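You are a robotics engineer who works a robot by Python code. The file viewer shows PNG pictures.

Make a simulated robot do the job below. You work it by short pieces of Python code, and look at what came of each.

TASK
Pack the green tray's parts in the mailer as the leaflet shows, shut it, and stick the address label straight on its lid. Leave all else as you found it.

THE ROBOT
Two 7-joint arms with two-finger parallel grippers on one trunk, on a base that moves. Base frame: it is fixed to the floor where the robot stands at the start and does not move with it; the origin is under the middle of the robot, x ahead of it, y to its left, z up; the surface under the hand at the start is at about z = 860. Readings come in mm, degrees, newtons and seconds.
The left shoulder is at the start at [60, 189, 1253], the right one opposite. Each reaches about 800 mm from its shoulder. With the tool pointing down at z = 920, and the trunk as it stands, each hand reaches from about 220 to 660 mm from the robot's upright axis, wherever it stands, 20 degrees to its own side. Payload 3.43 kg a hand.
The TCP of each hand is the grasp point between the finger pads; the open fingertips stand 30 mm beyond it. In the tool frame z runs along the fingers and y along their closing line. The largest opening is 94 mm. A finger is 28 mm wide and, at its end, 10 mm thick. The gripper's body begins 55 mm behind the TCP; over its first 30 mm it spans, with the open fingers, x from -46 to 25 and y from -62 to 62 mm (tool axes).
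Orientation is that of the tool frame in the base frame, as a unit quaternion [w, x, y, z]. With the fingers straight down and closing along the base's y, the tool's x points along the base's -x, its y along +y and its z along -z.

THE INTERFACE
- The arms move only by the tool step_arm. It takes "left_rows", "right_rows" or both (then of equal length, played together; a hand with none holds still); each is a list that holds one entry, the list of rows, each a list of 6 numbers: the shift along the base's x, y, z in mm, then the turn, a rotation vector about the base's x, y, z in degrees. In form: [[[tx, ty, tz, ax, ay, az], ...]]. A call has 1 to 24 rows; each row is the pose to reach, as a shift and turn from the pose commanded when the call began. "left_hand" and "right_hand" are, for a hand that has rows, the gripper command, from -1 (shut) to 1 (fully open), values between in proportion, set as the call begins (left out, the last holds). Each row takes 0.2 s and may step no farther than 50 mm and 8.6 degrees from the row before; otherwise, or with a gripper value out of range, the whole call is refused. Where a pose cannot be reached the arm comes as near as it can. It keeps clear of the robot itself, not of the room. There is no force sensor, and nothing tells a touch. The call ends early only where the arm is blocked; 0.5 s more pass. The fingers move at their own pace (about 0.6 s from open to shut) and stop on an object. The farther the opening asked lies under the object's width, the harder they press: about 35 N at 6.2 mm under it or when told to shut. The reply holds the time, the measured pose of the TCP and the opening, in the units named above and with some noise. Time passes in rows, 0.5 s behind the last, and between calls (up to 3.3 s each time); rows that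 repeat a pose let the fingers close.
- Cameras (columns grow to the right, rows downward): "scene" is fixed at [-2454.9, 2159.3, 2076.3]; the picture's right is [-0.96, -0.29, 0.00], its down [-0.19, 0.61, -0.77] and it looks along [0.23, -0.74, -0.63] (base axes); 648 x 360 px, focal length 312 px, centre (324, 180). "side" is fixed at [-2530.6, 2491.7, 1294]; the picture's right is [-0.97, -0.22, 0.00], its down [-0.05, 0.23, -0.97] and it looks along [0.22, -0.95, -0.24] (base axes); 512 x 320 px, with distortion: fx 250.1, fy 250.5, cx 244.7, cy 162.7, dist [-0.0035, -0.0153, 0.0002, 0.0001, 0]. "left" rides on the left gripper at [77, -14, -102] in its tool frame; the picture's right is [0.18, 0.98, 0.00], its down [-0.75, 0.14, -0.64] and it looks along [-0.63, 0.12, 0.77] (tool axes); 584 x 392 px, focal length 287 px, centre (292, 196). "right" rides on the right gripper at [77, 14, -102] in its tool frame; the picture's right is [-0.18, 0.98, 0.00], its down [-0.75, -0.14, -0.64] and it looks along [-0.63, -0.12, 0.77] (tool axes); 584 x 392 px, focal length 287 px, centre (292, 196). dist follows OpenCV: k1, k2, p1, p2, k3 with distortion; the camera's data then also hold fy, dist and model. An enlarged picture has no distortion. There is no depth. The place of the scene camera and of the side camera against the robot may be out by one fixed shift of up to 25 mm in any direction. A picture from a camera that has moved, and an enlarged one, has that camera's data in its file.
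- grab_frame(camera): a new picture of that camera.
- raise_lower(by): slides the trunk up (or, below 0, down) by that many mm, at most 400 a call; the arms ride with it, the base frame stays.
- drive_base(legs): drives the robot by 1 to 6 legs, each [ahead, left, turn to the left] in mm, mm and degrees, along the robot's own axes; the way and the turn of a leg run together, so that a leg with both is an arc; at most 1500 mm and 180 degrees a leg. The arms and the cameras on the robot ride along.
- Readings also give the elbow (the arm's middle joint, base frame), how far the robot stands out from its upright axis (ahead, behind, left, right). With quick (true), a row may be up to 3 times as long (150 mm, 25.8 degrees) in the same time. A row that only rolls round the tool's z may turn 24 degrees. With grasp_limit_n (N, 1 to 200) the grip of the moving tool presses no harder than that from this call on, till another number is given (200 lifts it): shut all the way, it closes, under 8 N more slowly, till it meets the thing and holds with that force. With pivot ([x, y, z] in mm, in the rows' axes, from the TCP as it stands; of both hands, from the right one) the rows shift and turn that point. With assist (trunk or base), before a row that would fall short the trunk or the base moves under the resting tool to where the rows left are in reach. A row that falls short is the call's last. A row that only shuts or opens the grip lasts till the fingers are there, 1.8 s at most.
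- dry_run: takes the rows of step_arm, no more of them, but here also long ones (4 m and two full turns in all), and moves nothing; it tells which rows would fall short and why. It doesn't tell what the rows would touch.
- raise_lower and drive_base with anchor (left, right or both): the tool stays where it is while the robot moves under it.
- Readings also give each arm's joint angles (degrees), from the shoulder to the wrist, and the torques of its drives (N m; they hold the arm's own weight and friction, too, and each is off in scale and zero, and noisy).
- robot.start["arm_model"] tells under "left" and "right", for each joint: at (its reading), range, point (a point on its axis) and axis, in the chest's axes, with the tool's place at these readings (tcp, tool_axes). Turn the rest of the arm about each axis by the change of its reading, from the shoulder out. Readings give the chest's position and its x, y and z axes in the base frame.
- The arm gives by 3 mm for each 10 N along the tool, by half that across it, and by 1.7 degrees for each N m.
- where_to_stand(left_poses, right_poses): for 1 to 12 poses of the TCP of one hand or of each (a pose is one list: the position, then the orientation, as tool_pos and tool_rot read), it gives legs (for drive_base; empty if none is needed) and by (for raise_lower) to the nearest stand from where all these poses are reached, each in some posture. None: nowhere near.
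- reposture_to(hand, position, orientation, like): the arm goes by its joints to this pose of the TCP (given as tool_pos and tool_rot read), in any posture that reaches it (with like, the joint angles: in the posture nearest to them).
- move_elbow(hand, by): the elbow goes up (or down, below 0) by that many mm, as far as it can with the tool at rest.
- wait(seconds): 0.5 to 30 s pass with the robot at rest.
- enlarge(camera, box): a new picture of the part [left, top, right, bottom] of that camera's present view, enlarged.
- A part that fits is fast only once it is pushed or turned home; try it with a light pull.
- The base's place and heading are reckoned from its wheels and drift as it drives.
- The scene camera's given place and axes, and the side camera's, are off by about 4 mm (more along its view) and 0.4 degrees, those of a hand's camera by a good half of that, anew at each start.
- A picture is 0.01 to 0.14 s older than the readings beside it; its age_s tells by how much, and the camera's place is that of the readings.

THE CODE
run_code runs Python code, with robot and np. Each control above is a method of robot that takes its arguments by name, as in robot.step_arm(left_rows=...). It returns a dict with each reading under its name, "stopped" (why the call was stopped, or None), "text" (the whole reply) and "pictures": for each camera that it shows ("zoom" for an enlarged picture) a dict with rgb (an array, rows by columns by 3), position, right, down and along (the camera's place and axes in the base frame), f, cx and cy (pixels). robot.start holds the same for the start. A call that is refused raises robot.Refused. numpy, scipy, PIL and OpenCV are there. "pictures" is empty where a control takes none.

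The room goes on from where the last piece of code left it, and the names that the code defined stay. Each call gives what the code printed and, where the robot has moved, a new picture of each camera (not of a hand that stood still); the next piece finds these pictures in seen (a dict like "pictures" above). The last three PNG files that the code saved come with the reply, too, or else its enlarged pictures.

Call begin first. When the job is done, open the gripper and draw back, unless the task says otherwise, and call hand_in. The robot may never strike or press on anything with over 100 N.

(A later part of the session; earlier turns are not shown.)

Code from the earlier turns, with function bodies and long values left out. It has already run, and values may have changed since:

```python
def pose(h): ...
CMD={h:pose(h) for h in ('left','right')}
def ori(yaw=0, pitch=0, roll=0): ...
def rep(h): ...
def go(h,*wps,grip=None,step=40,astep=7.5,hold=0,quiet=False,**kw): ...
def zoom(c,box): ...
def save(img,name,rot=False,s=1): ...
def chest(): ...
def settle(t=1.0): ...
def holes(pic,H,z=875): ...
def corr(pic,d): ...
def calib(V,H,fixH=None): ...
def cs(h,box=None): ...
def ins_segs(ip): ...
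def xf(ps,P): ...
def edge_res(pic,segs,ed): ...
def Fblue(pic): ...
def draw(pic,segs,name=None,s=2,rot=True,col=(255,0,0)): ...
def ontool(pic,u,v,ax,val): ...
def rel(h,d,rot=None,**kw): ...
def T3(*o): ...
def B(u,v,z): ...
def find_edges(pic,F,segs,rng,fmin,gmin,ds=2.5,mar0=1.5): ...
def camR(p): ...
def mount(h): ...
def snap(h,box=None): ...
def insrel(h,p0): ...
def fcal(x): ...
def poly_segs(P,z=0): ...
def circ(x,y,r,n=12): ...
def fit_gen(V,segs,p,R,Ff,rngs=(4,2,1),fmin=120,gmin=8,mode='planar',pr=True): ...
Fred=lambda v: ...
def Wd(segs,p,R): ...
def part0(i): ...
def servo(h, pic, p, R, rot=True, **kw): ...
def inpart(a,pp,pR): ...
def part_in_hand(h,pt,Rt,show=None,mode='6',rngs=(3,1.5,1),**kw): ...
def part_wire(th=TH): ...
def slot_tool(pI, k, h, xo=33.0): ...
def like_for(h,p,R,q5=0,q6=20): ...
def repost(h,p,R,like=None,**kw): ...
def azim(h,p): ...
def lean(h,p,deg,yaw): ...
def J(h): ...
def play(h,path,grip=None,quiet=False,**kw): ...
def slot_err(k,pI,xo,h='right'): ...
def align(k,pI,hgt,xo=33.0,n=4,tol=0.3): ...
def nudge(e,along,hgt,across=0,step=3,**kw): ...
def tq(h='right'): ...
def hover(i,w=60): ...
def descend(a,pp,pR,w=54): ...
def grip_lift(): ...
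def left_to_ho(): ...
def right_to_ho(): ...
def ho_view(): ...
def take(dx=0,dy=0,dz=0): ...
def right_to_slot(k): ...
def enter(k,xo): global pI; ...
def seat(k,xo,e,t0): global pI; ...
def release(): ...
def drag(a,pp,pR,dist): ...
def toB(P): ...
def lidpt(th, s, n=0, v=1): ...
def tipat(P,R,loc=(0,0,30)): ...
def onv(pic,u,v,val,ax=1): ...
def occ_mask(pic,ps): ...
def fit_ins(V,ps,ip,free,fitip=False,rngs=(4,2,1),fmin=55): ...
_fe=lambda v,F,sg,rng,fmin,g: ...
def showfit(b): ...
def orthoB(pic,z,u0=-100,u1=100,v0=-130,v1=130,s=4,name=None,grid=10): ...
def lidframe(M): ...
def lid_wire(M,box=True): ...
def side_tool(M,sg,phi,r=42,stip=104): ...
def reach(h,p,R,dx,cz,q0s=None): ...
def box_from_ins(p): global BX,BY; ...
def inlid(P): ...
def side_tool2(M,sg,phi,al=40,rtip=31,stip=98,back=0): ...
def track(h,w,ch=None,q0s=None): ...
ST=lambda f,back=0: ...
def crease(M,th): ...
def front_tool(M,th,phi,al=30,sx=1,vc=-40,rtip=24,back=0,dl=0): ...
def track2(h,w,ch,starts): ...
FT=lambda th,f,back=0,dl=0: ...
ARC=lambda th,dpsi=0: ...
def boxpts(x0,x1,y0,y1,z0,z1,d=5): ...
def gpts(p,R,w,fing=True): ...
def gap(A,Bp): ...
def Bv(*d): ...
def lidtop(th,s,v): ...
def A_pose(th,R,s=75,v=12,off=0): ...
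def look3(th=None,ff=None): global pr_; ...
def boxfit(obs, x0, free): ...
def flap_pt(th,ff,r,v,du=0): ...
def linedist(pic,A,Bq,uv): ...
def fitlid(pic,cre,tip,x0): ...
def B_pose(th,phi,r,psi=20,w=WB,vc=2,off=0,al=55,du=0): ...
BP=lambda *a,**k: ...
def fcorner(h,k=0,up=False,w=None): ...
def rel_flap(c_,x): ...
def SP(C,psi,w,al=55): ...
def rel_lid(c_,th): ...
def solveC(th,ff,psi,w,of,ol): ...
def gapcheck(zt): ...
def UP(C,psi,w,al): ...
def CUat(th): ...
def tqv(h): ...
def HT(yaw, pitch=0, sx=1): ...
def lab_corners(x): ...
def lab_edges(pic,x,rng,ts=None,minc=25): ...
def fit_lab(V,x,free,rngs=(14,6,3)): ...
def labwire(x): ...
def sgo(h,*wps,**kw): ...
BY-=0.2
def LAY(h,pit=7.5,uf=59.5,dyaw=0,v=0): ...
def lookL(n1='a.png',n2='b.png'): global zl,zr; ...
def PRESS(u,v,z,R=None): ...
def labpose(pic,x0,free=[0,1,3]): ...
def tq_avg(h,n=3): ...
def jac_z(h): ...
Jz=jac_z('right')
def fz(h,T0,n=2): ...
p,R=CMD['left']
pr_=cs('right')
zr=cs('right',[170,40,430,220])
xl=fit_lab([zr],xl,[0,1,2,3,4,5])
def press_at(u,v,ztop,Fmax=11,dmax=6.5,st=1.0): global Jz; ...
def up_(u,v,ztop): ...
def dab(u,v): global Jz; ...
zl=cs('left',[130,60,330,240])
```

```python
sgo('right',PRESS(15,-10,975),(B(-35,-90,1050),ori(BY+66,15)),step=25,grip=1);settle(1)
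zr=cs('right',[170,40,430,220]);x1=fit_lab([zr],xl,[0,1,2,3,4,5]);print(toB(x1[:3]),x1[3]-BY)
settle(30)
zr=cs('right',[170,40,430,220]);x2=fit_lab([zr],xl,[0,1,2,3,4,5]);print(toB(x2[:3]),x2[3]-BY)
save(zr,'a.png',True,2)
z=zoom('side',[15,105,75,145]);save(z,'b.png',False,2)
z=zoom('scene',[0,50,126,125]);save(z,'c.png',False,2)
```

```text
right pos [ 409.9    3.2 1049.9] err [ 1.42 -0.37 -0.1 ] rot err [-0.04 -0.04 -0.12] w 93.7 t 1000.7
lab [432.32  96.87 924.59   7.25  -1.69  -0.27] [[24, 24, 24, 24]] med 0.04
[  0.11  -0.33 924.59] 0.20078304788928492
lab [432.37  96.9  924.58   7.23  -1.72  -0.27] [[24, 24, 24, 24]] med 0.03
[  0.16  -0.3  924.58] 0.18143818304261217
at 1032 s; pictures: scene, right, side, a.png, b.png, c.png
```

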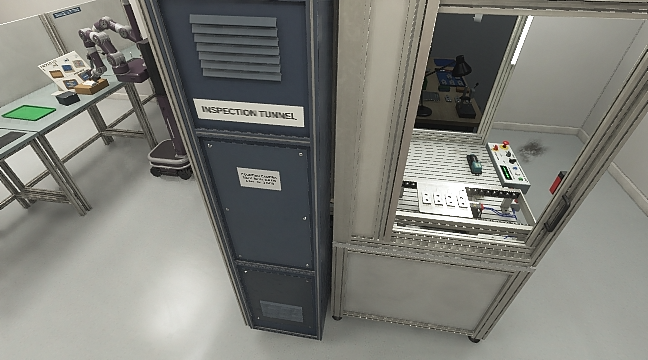

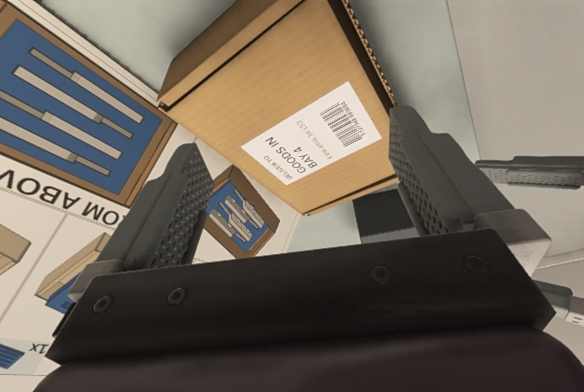

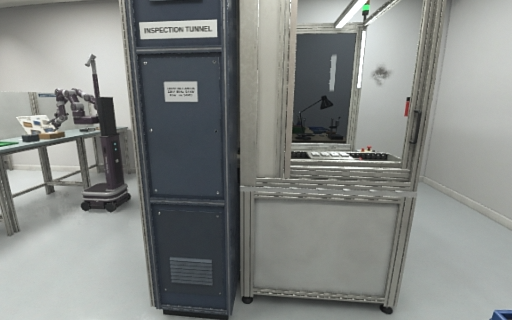

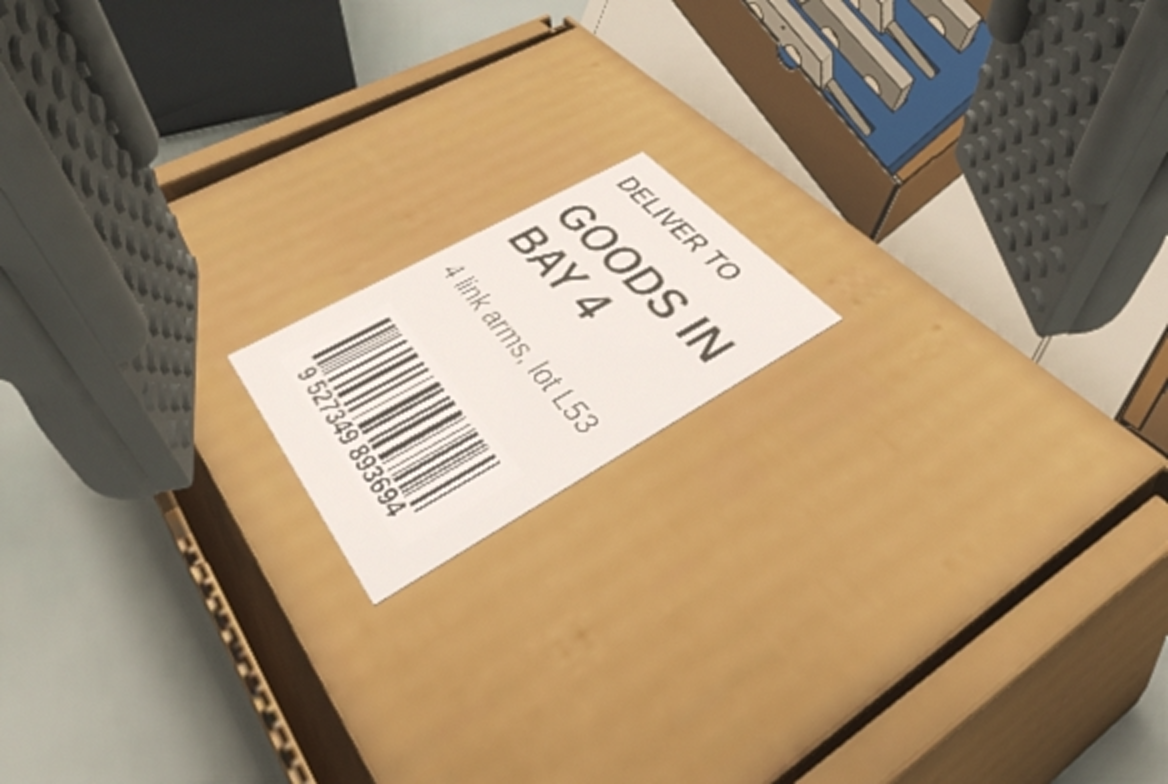

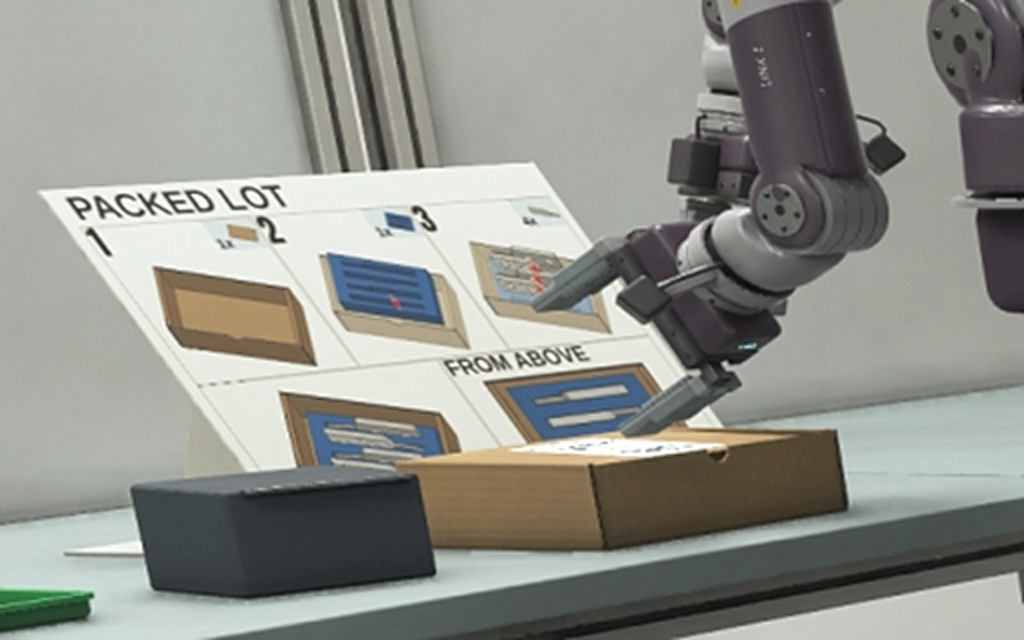

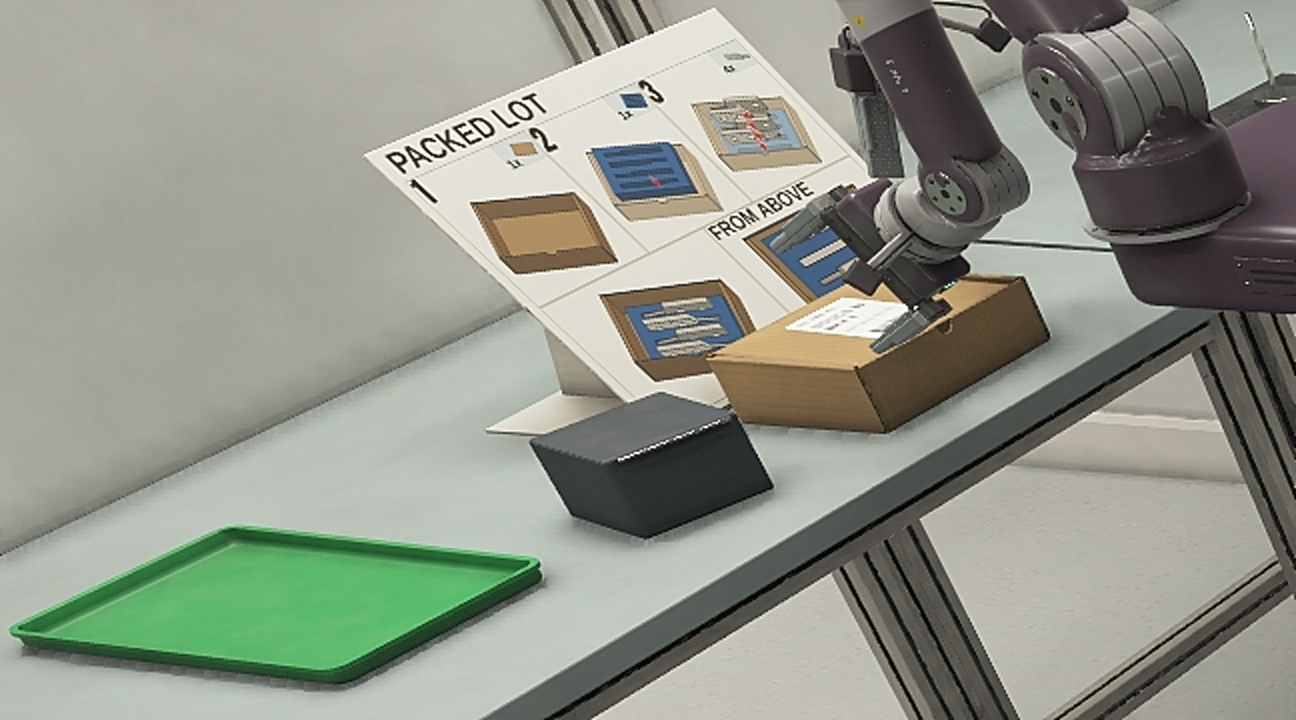

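```python
r=robot.raise_lower(by=100)
print(r['text'][:900])
r=robot.drive_base(legs=[[-80,0,0]])
print(r['text'][:900])
robot.wait(seconds=3)
```

```text
time: 1033.4
left_tool_pos: [300.7, 191.0, 1109.4]
left_tool_rot: [0.33, 0.574, 0.649, 0.375]
left_gripper_width: 94.2
left_joint angles: [-16.1, 29.6, 42.6, 111.8, 14.9, -63.9, -88.9]
left_joint torques: [0.09, -14.08, -5.77, -0.61, 0.02, -1.42, -0.07]
left_elbow: [104.5, 170.4, 1487.3]
right_tool_pos: [411.1, 1.0, 1149.0]
right_tool_rot: [0.105, -0.589, 0.797, 0.077]
right_gripper_width: 93.7
right_joint angles: [-6.4, 50.5, 0.0, 82.8, -160.1, -40.5, 106.5]
right_joint torques: [-0.13, -16.19, -9.55, -4.98, 0.25, 0.12, 0.07]
right_elbow: [177.6, -105.8, 1508.3]
trunk travel left (down, up): [-904.0, 86.0]
robot x, y, heading: [-162.9, 8.3, 7.8]
stands out: [633.0, 255.0, 270.0, 261.0]
chest position: [-162.0, 10.6, 1331.9]
chest axes: [[0.9909, 0.1342, -0.0025], [-0.1342, 0.9909, 0.0001], [0.0024, 0.0003, 1.0]]
time: 1035.1
left_tool_pos: [218.5, 180.1, 1110.1]
left_tool_rot: [0.33, 0.573, 0.65, 0.376]
left_gripper_width: 94.2
left_joint angles: [-16.1, 29.7, 42.5, 111.7, 15.0, -63.8, -88.9]
left_joint torques: [0.42, -13.21, -5.92, -1.06, -0.03, -1.36, -0.08]
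left_elbow: [26.4, 158.3, 1485.5]
right_tool_pos: [327.4, -9.3, 1149.2]
right_tool_rot: [0.105, -0.59, 0.797, 0.077]
right_gripper_width: 93.7
right_joint angles: [-6.4, 50.6, -0.1, 82.6, -160.2, -40.7, 106.7]
right_joint torques: [0.18, -16.05, -9.82, -5.15, 0.14, 0.11, 0.07]
right_elbow: [94.7, -115.1, 1510.3]
trunk travel left (down, up): [-905.0, 85.0]
robot x, y, heading: [-248.2, -1.0, 7.5]
stands out: [631.0, 251.0, 270.0, 261.0]
chest position: [-246.0, 0.5, 1332.4]
chest axes: [[0.9909, 0.1349, -0.0004], [-0.1349, 0.9909, 0.0], [0.0004, 0.0, 1.0]]
at 1038 s; pictures: scene, right, left, side
```

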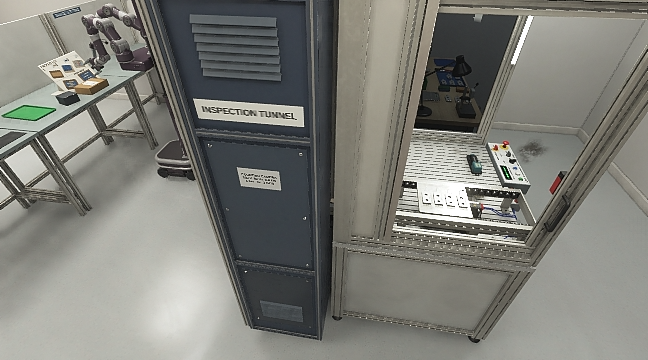

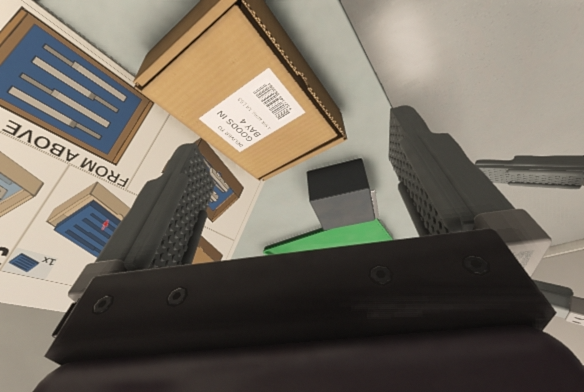

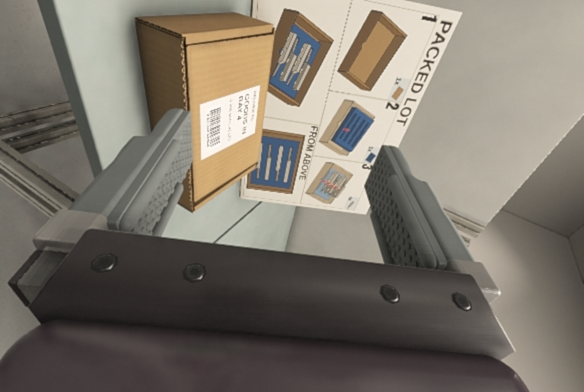

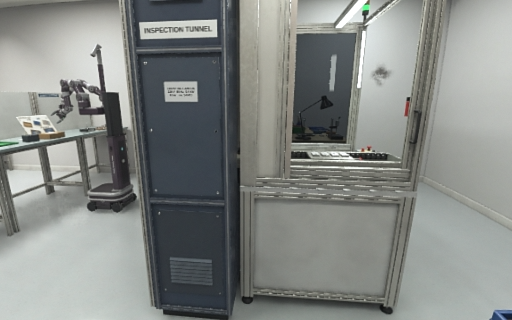

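```python
from PIL import Image
r=robot.enlarge(camera='left',box=[240,0,470,220])
im=Image.fromarray(np.asarray(r['pictures']['zoom']['rgb']).astype('uint8')).rotate(90,expand=True)
im.save('f1.png')
r=robot.enlarge(camera='left',box=[330,0,440,110])
im=Image.fromarray(np.asarray(r['pictures']['zoom']['rgb']).astype('uint8')).rotate(90,expand=True)
im.save('f2.png')
r=robot.enlarge(camera='scene',box=[0,40,130,140])
im=Image.fromarray(np.asarray(r['pictures']['zoom']['rgb']).astype('uint8'))
im.save('f3.png')
```

```text
at 1038 s; pictures: f1.png, f2.png, f3.png
```

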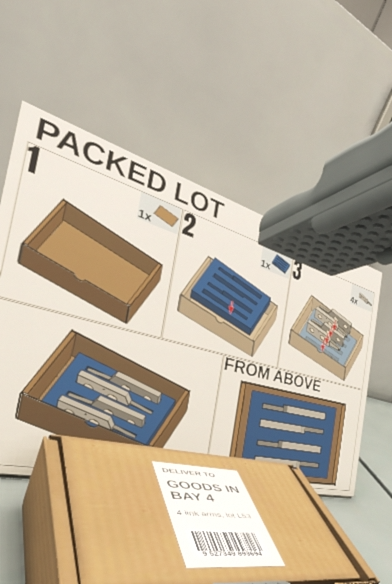

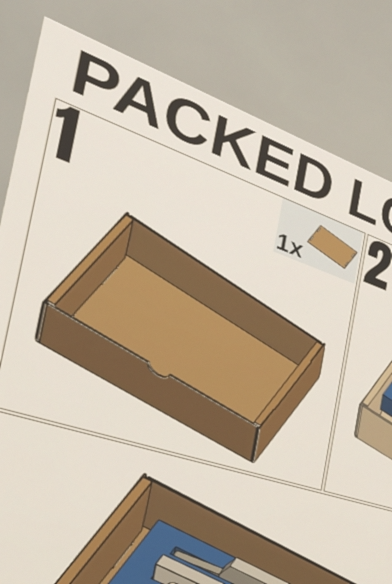

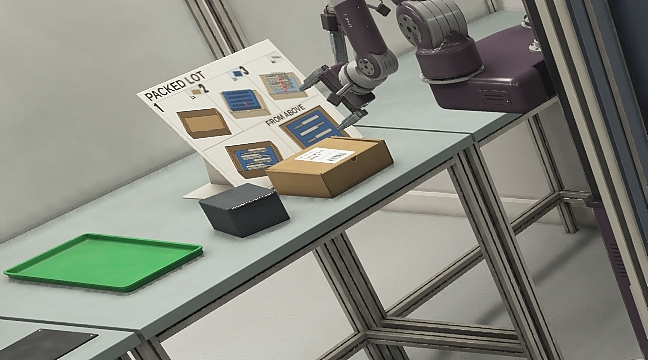

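Request:
hand_in()

```text
Handed in.
```

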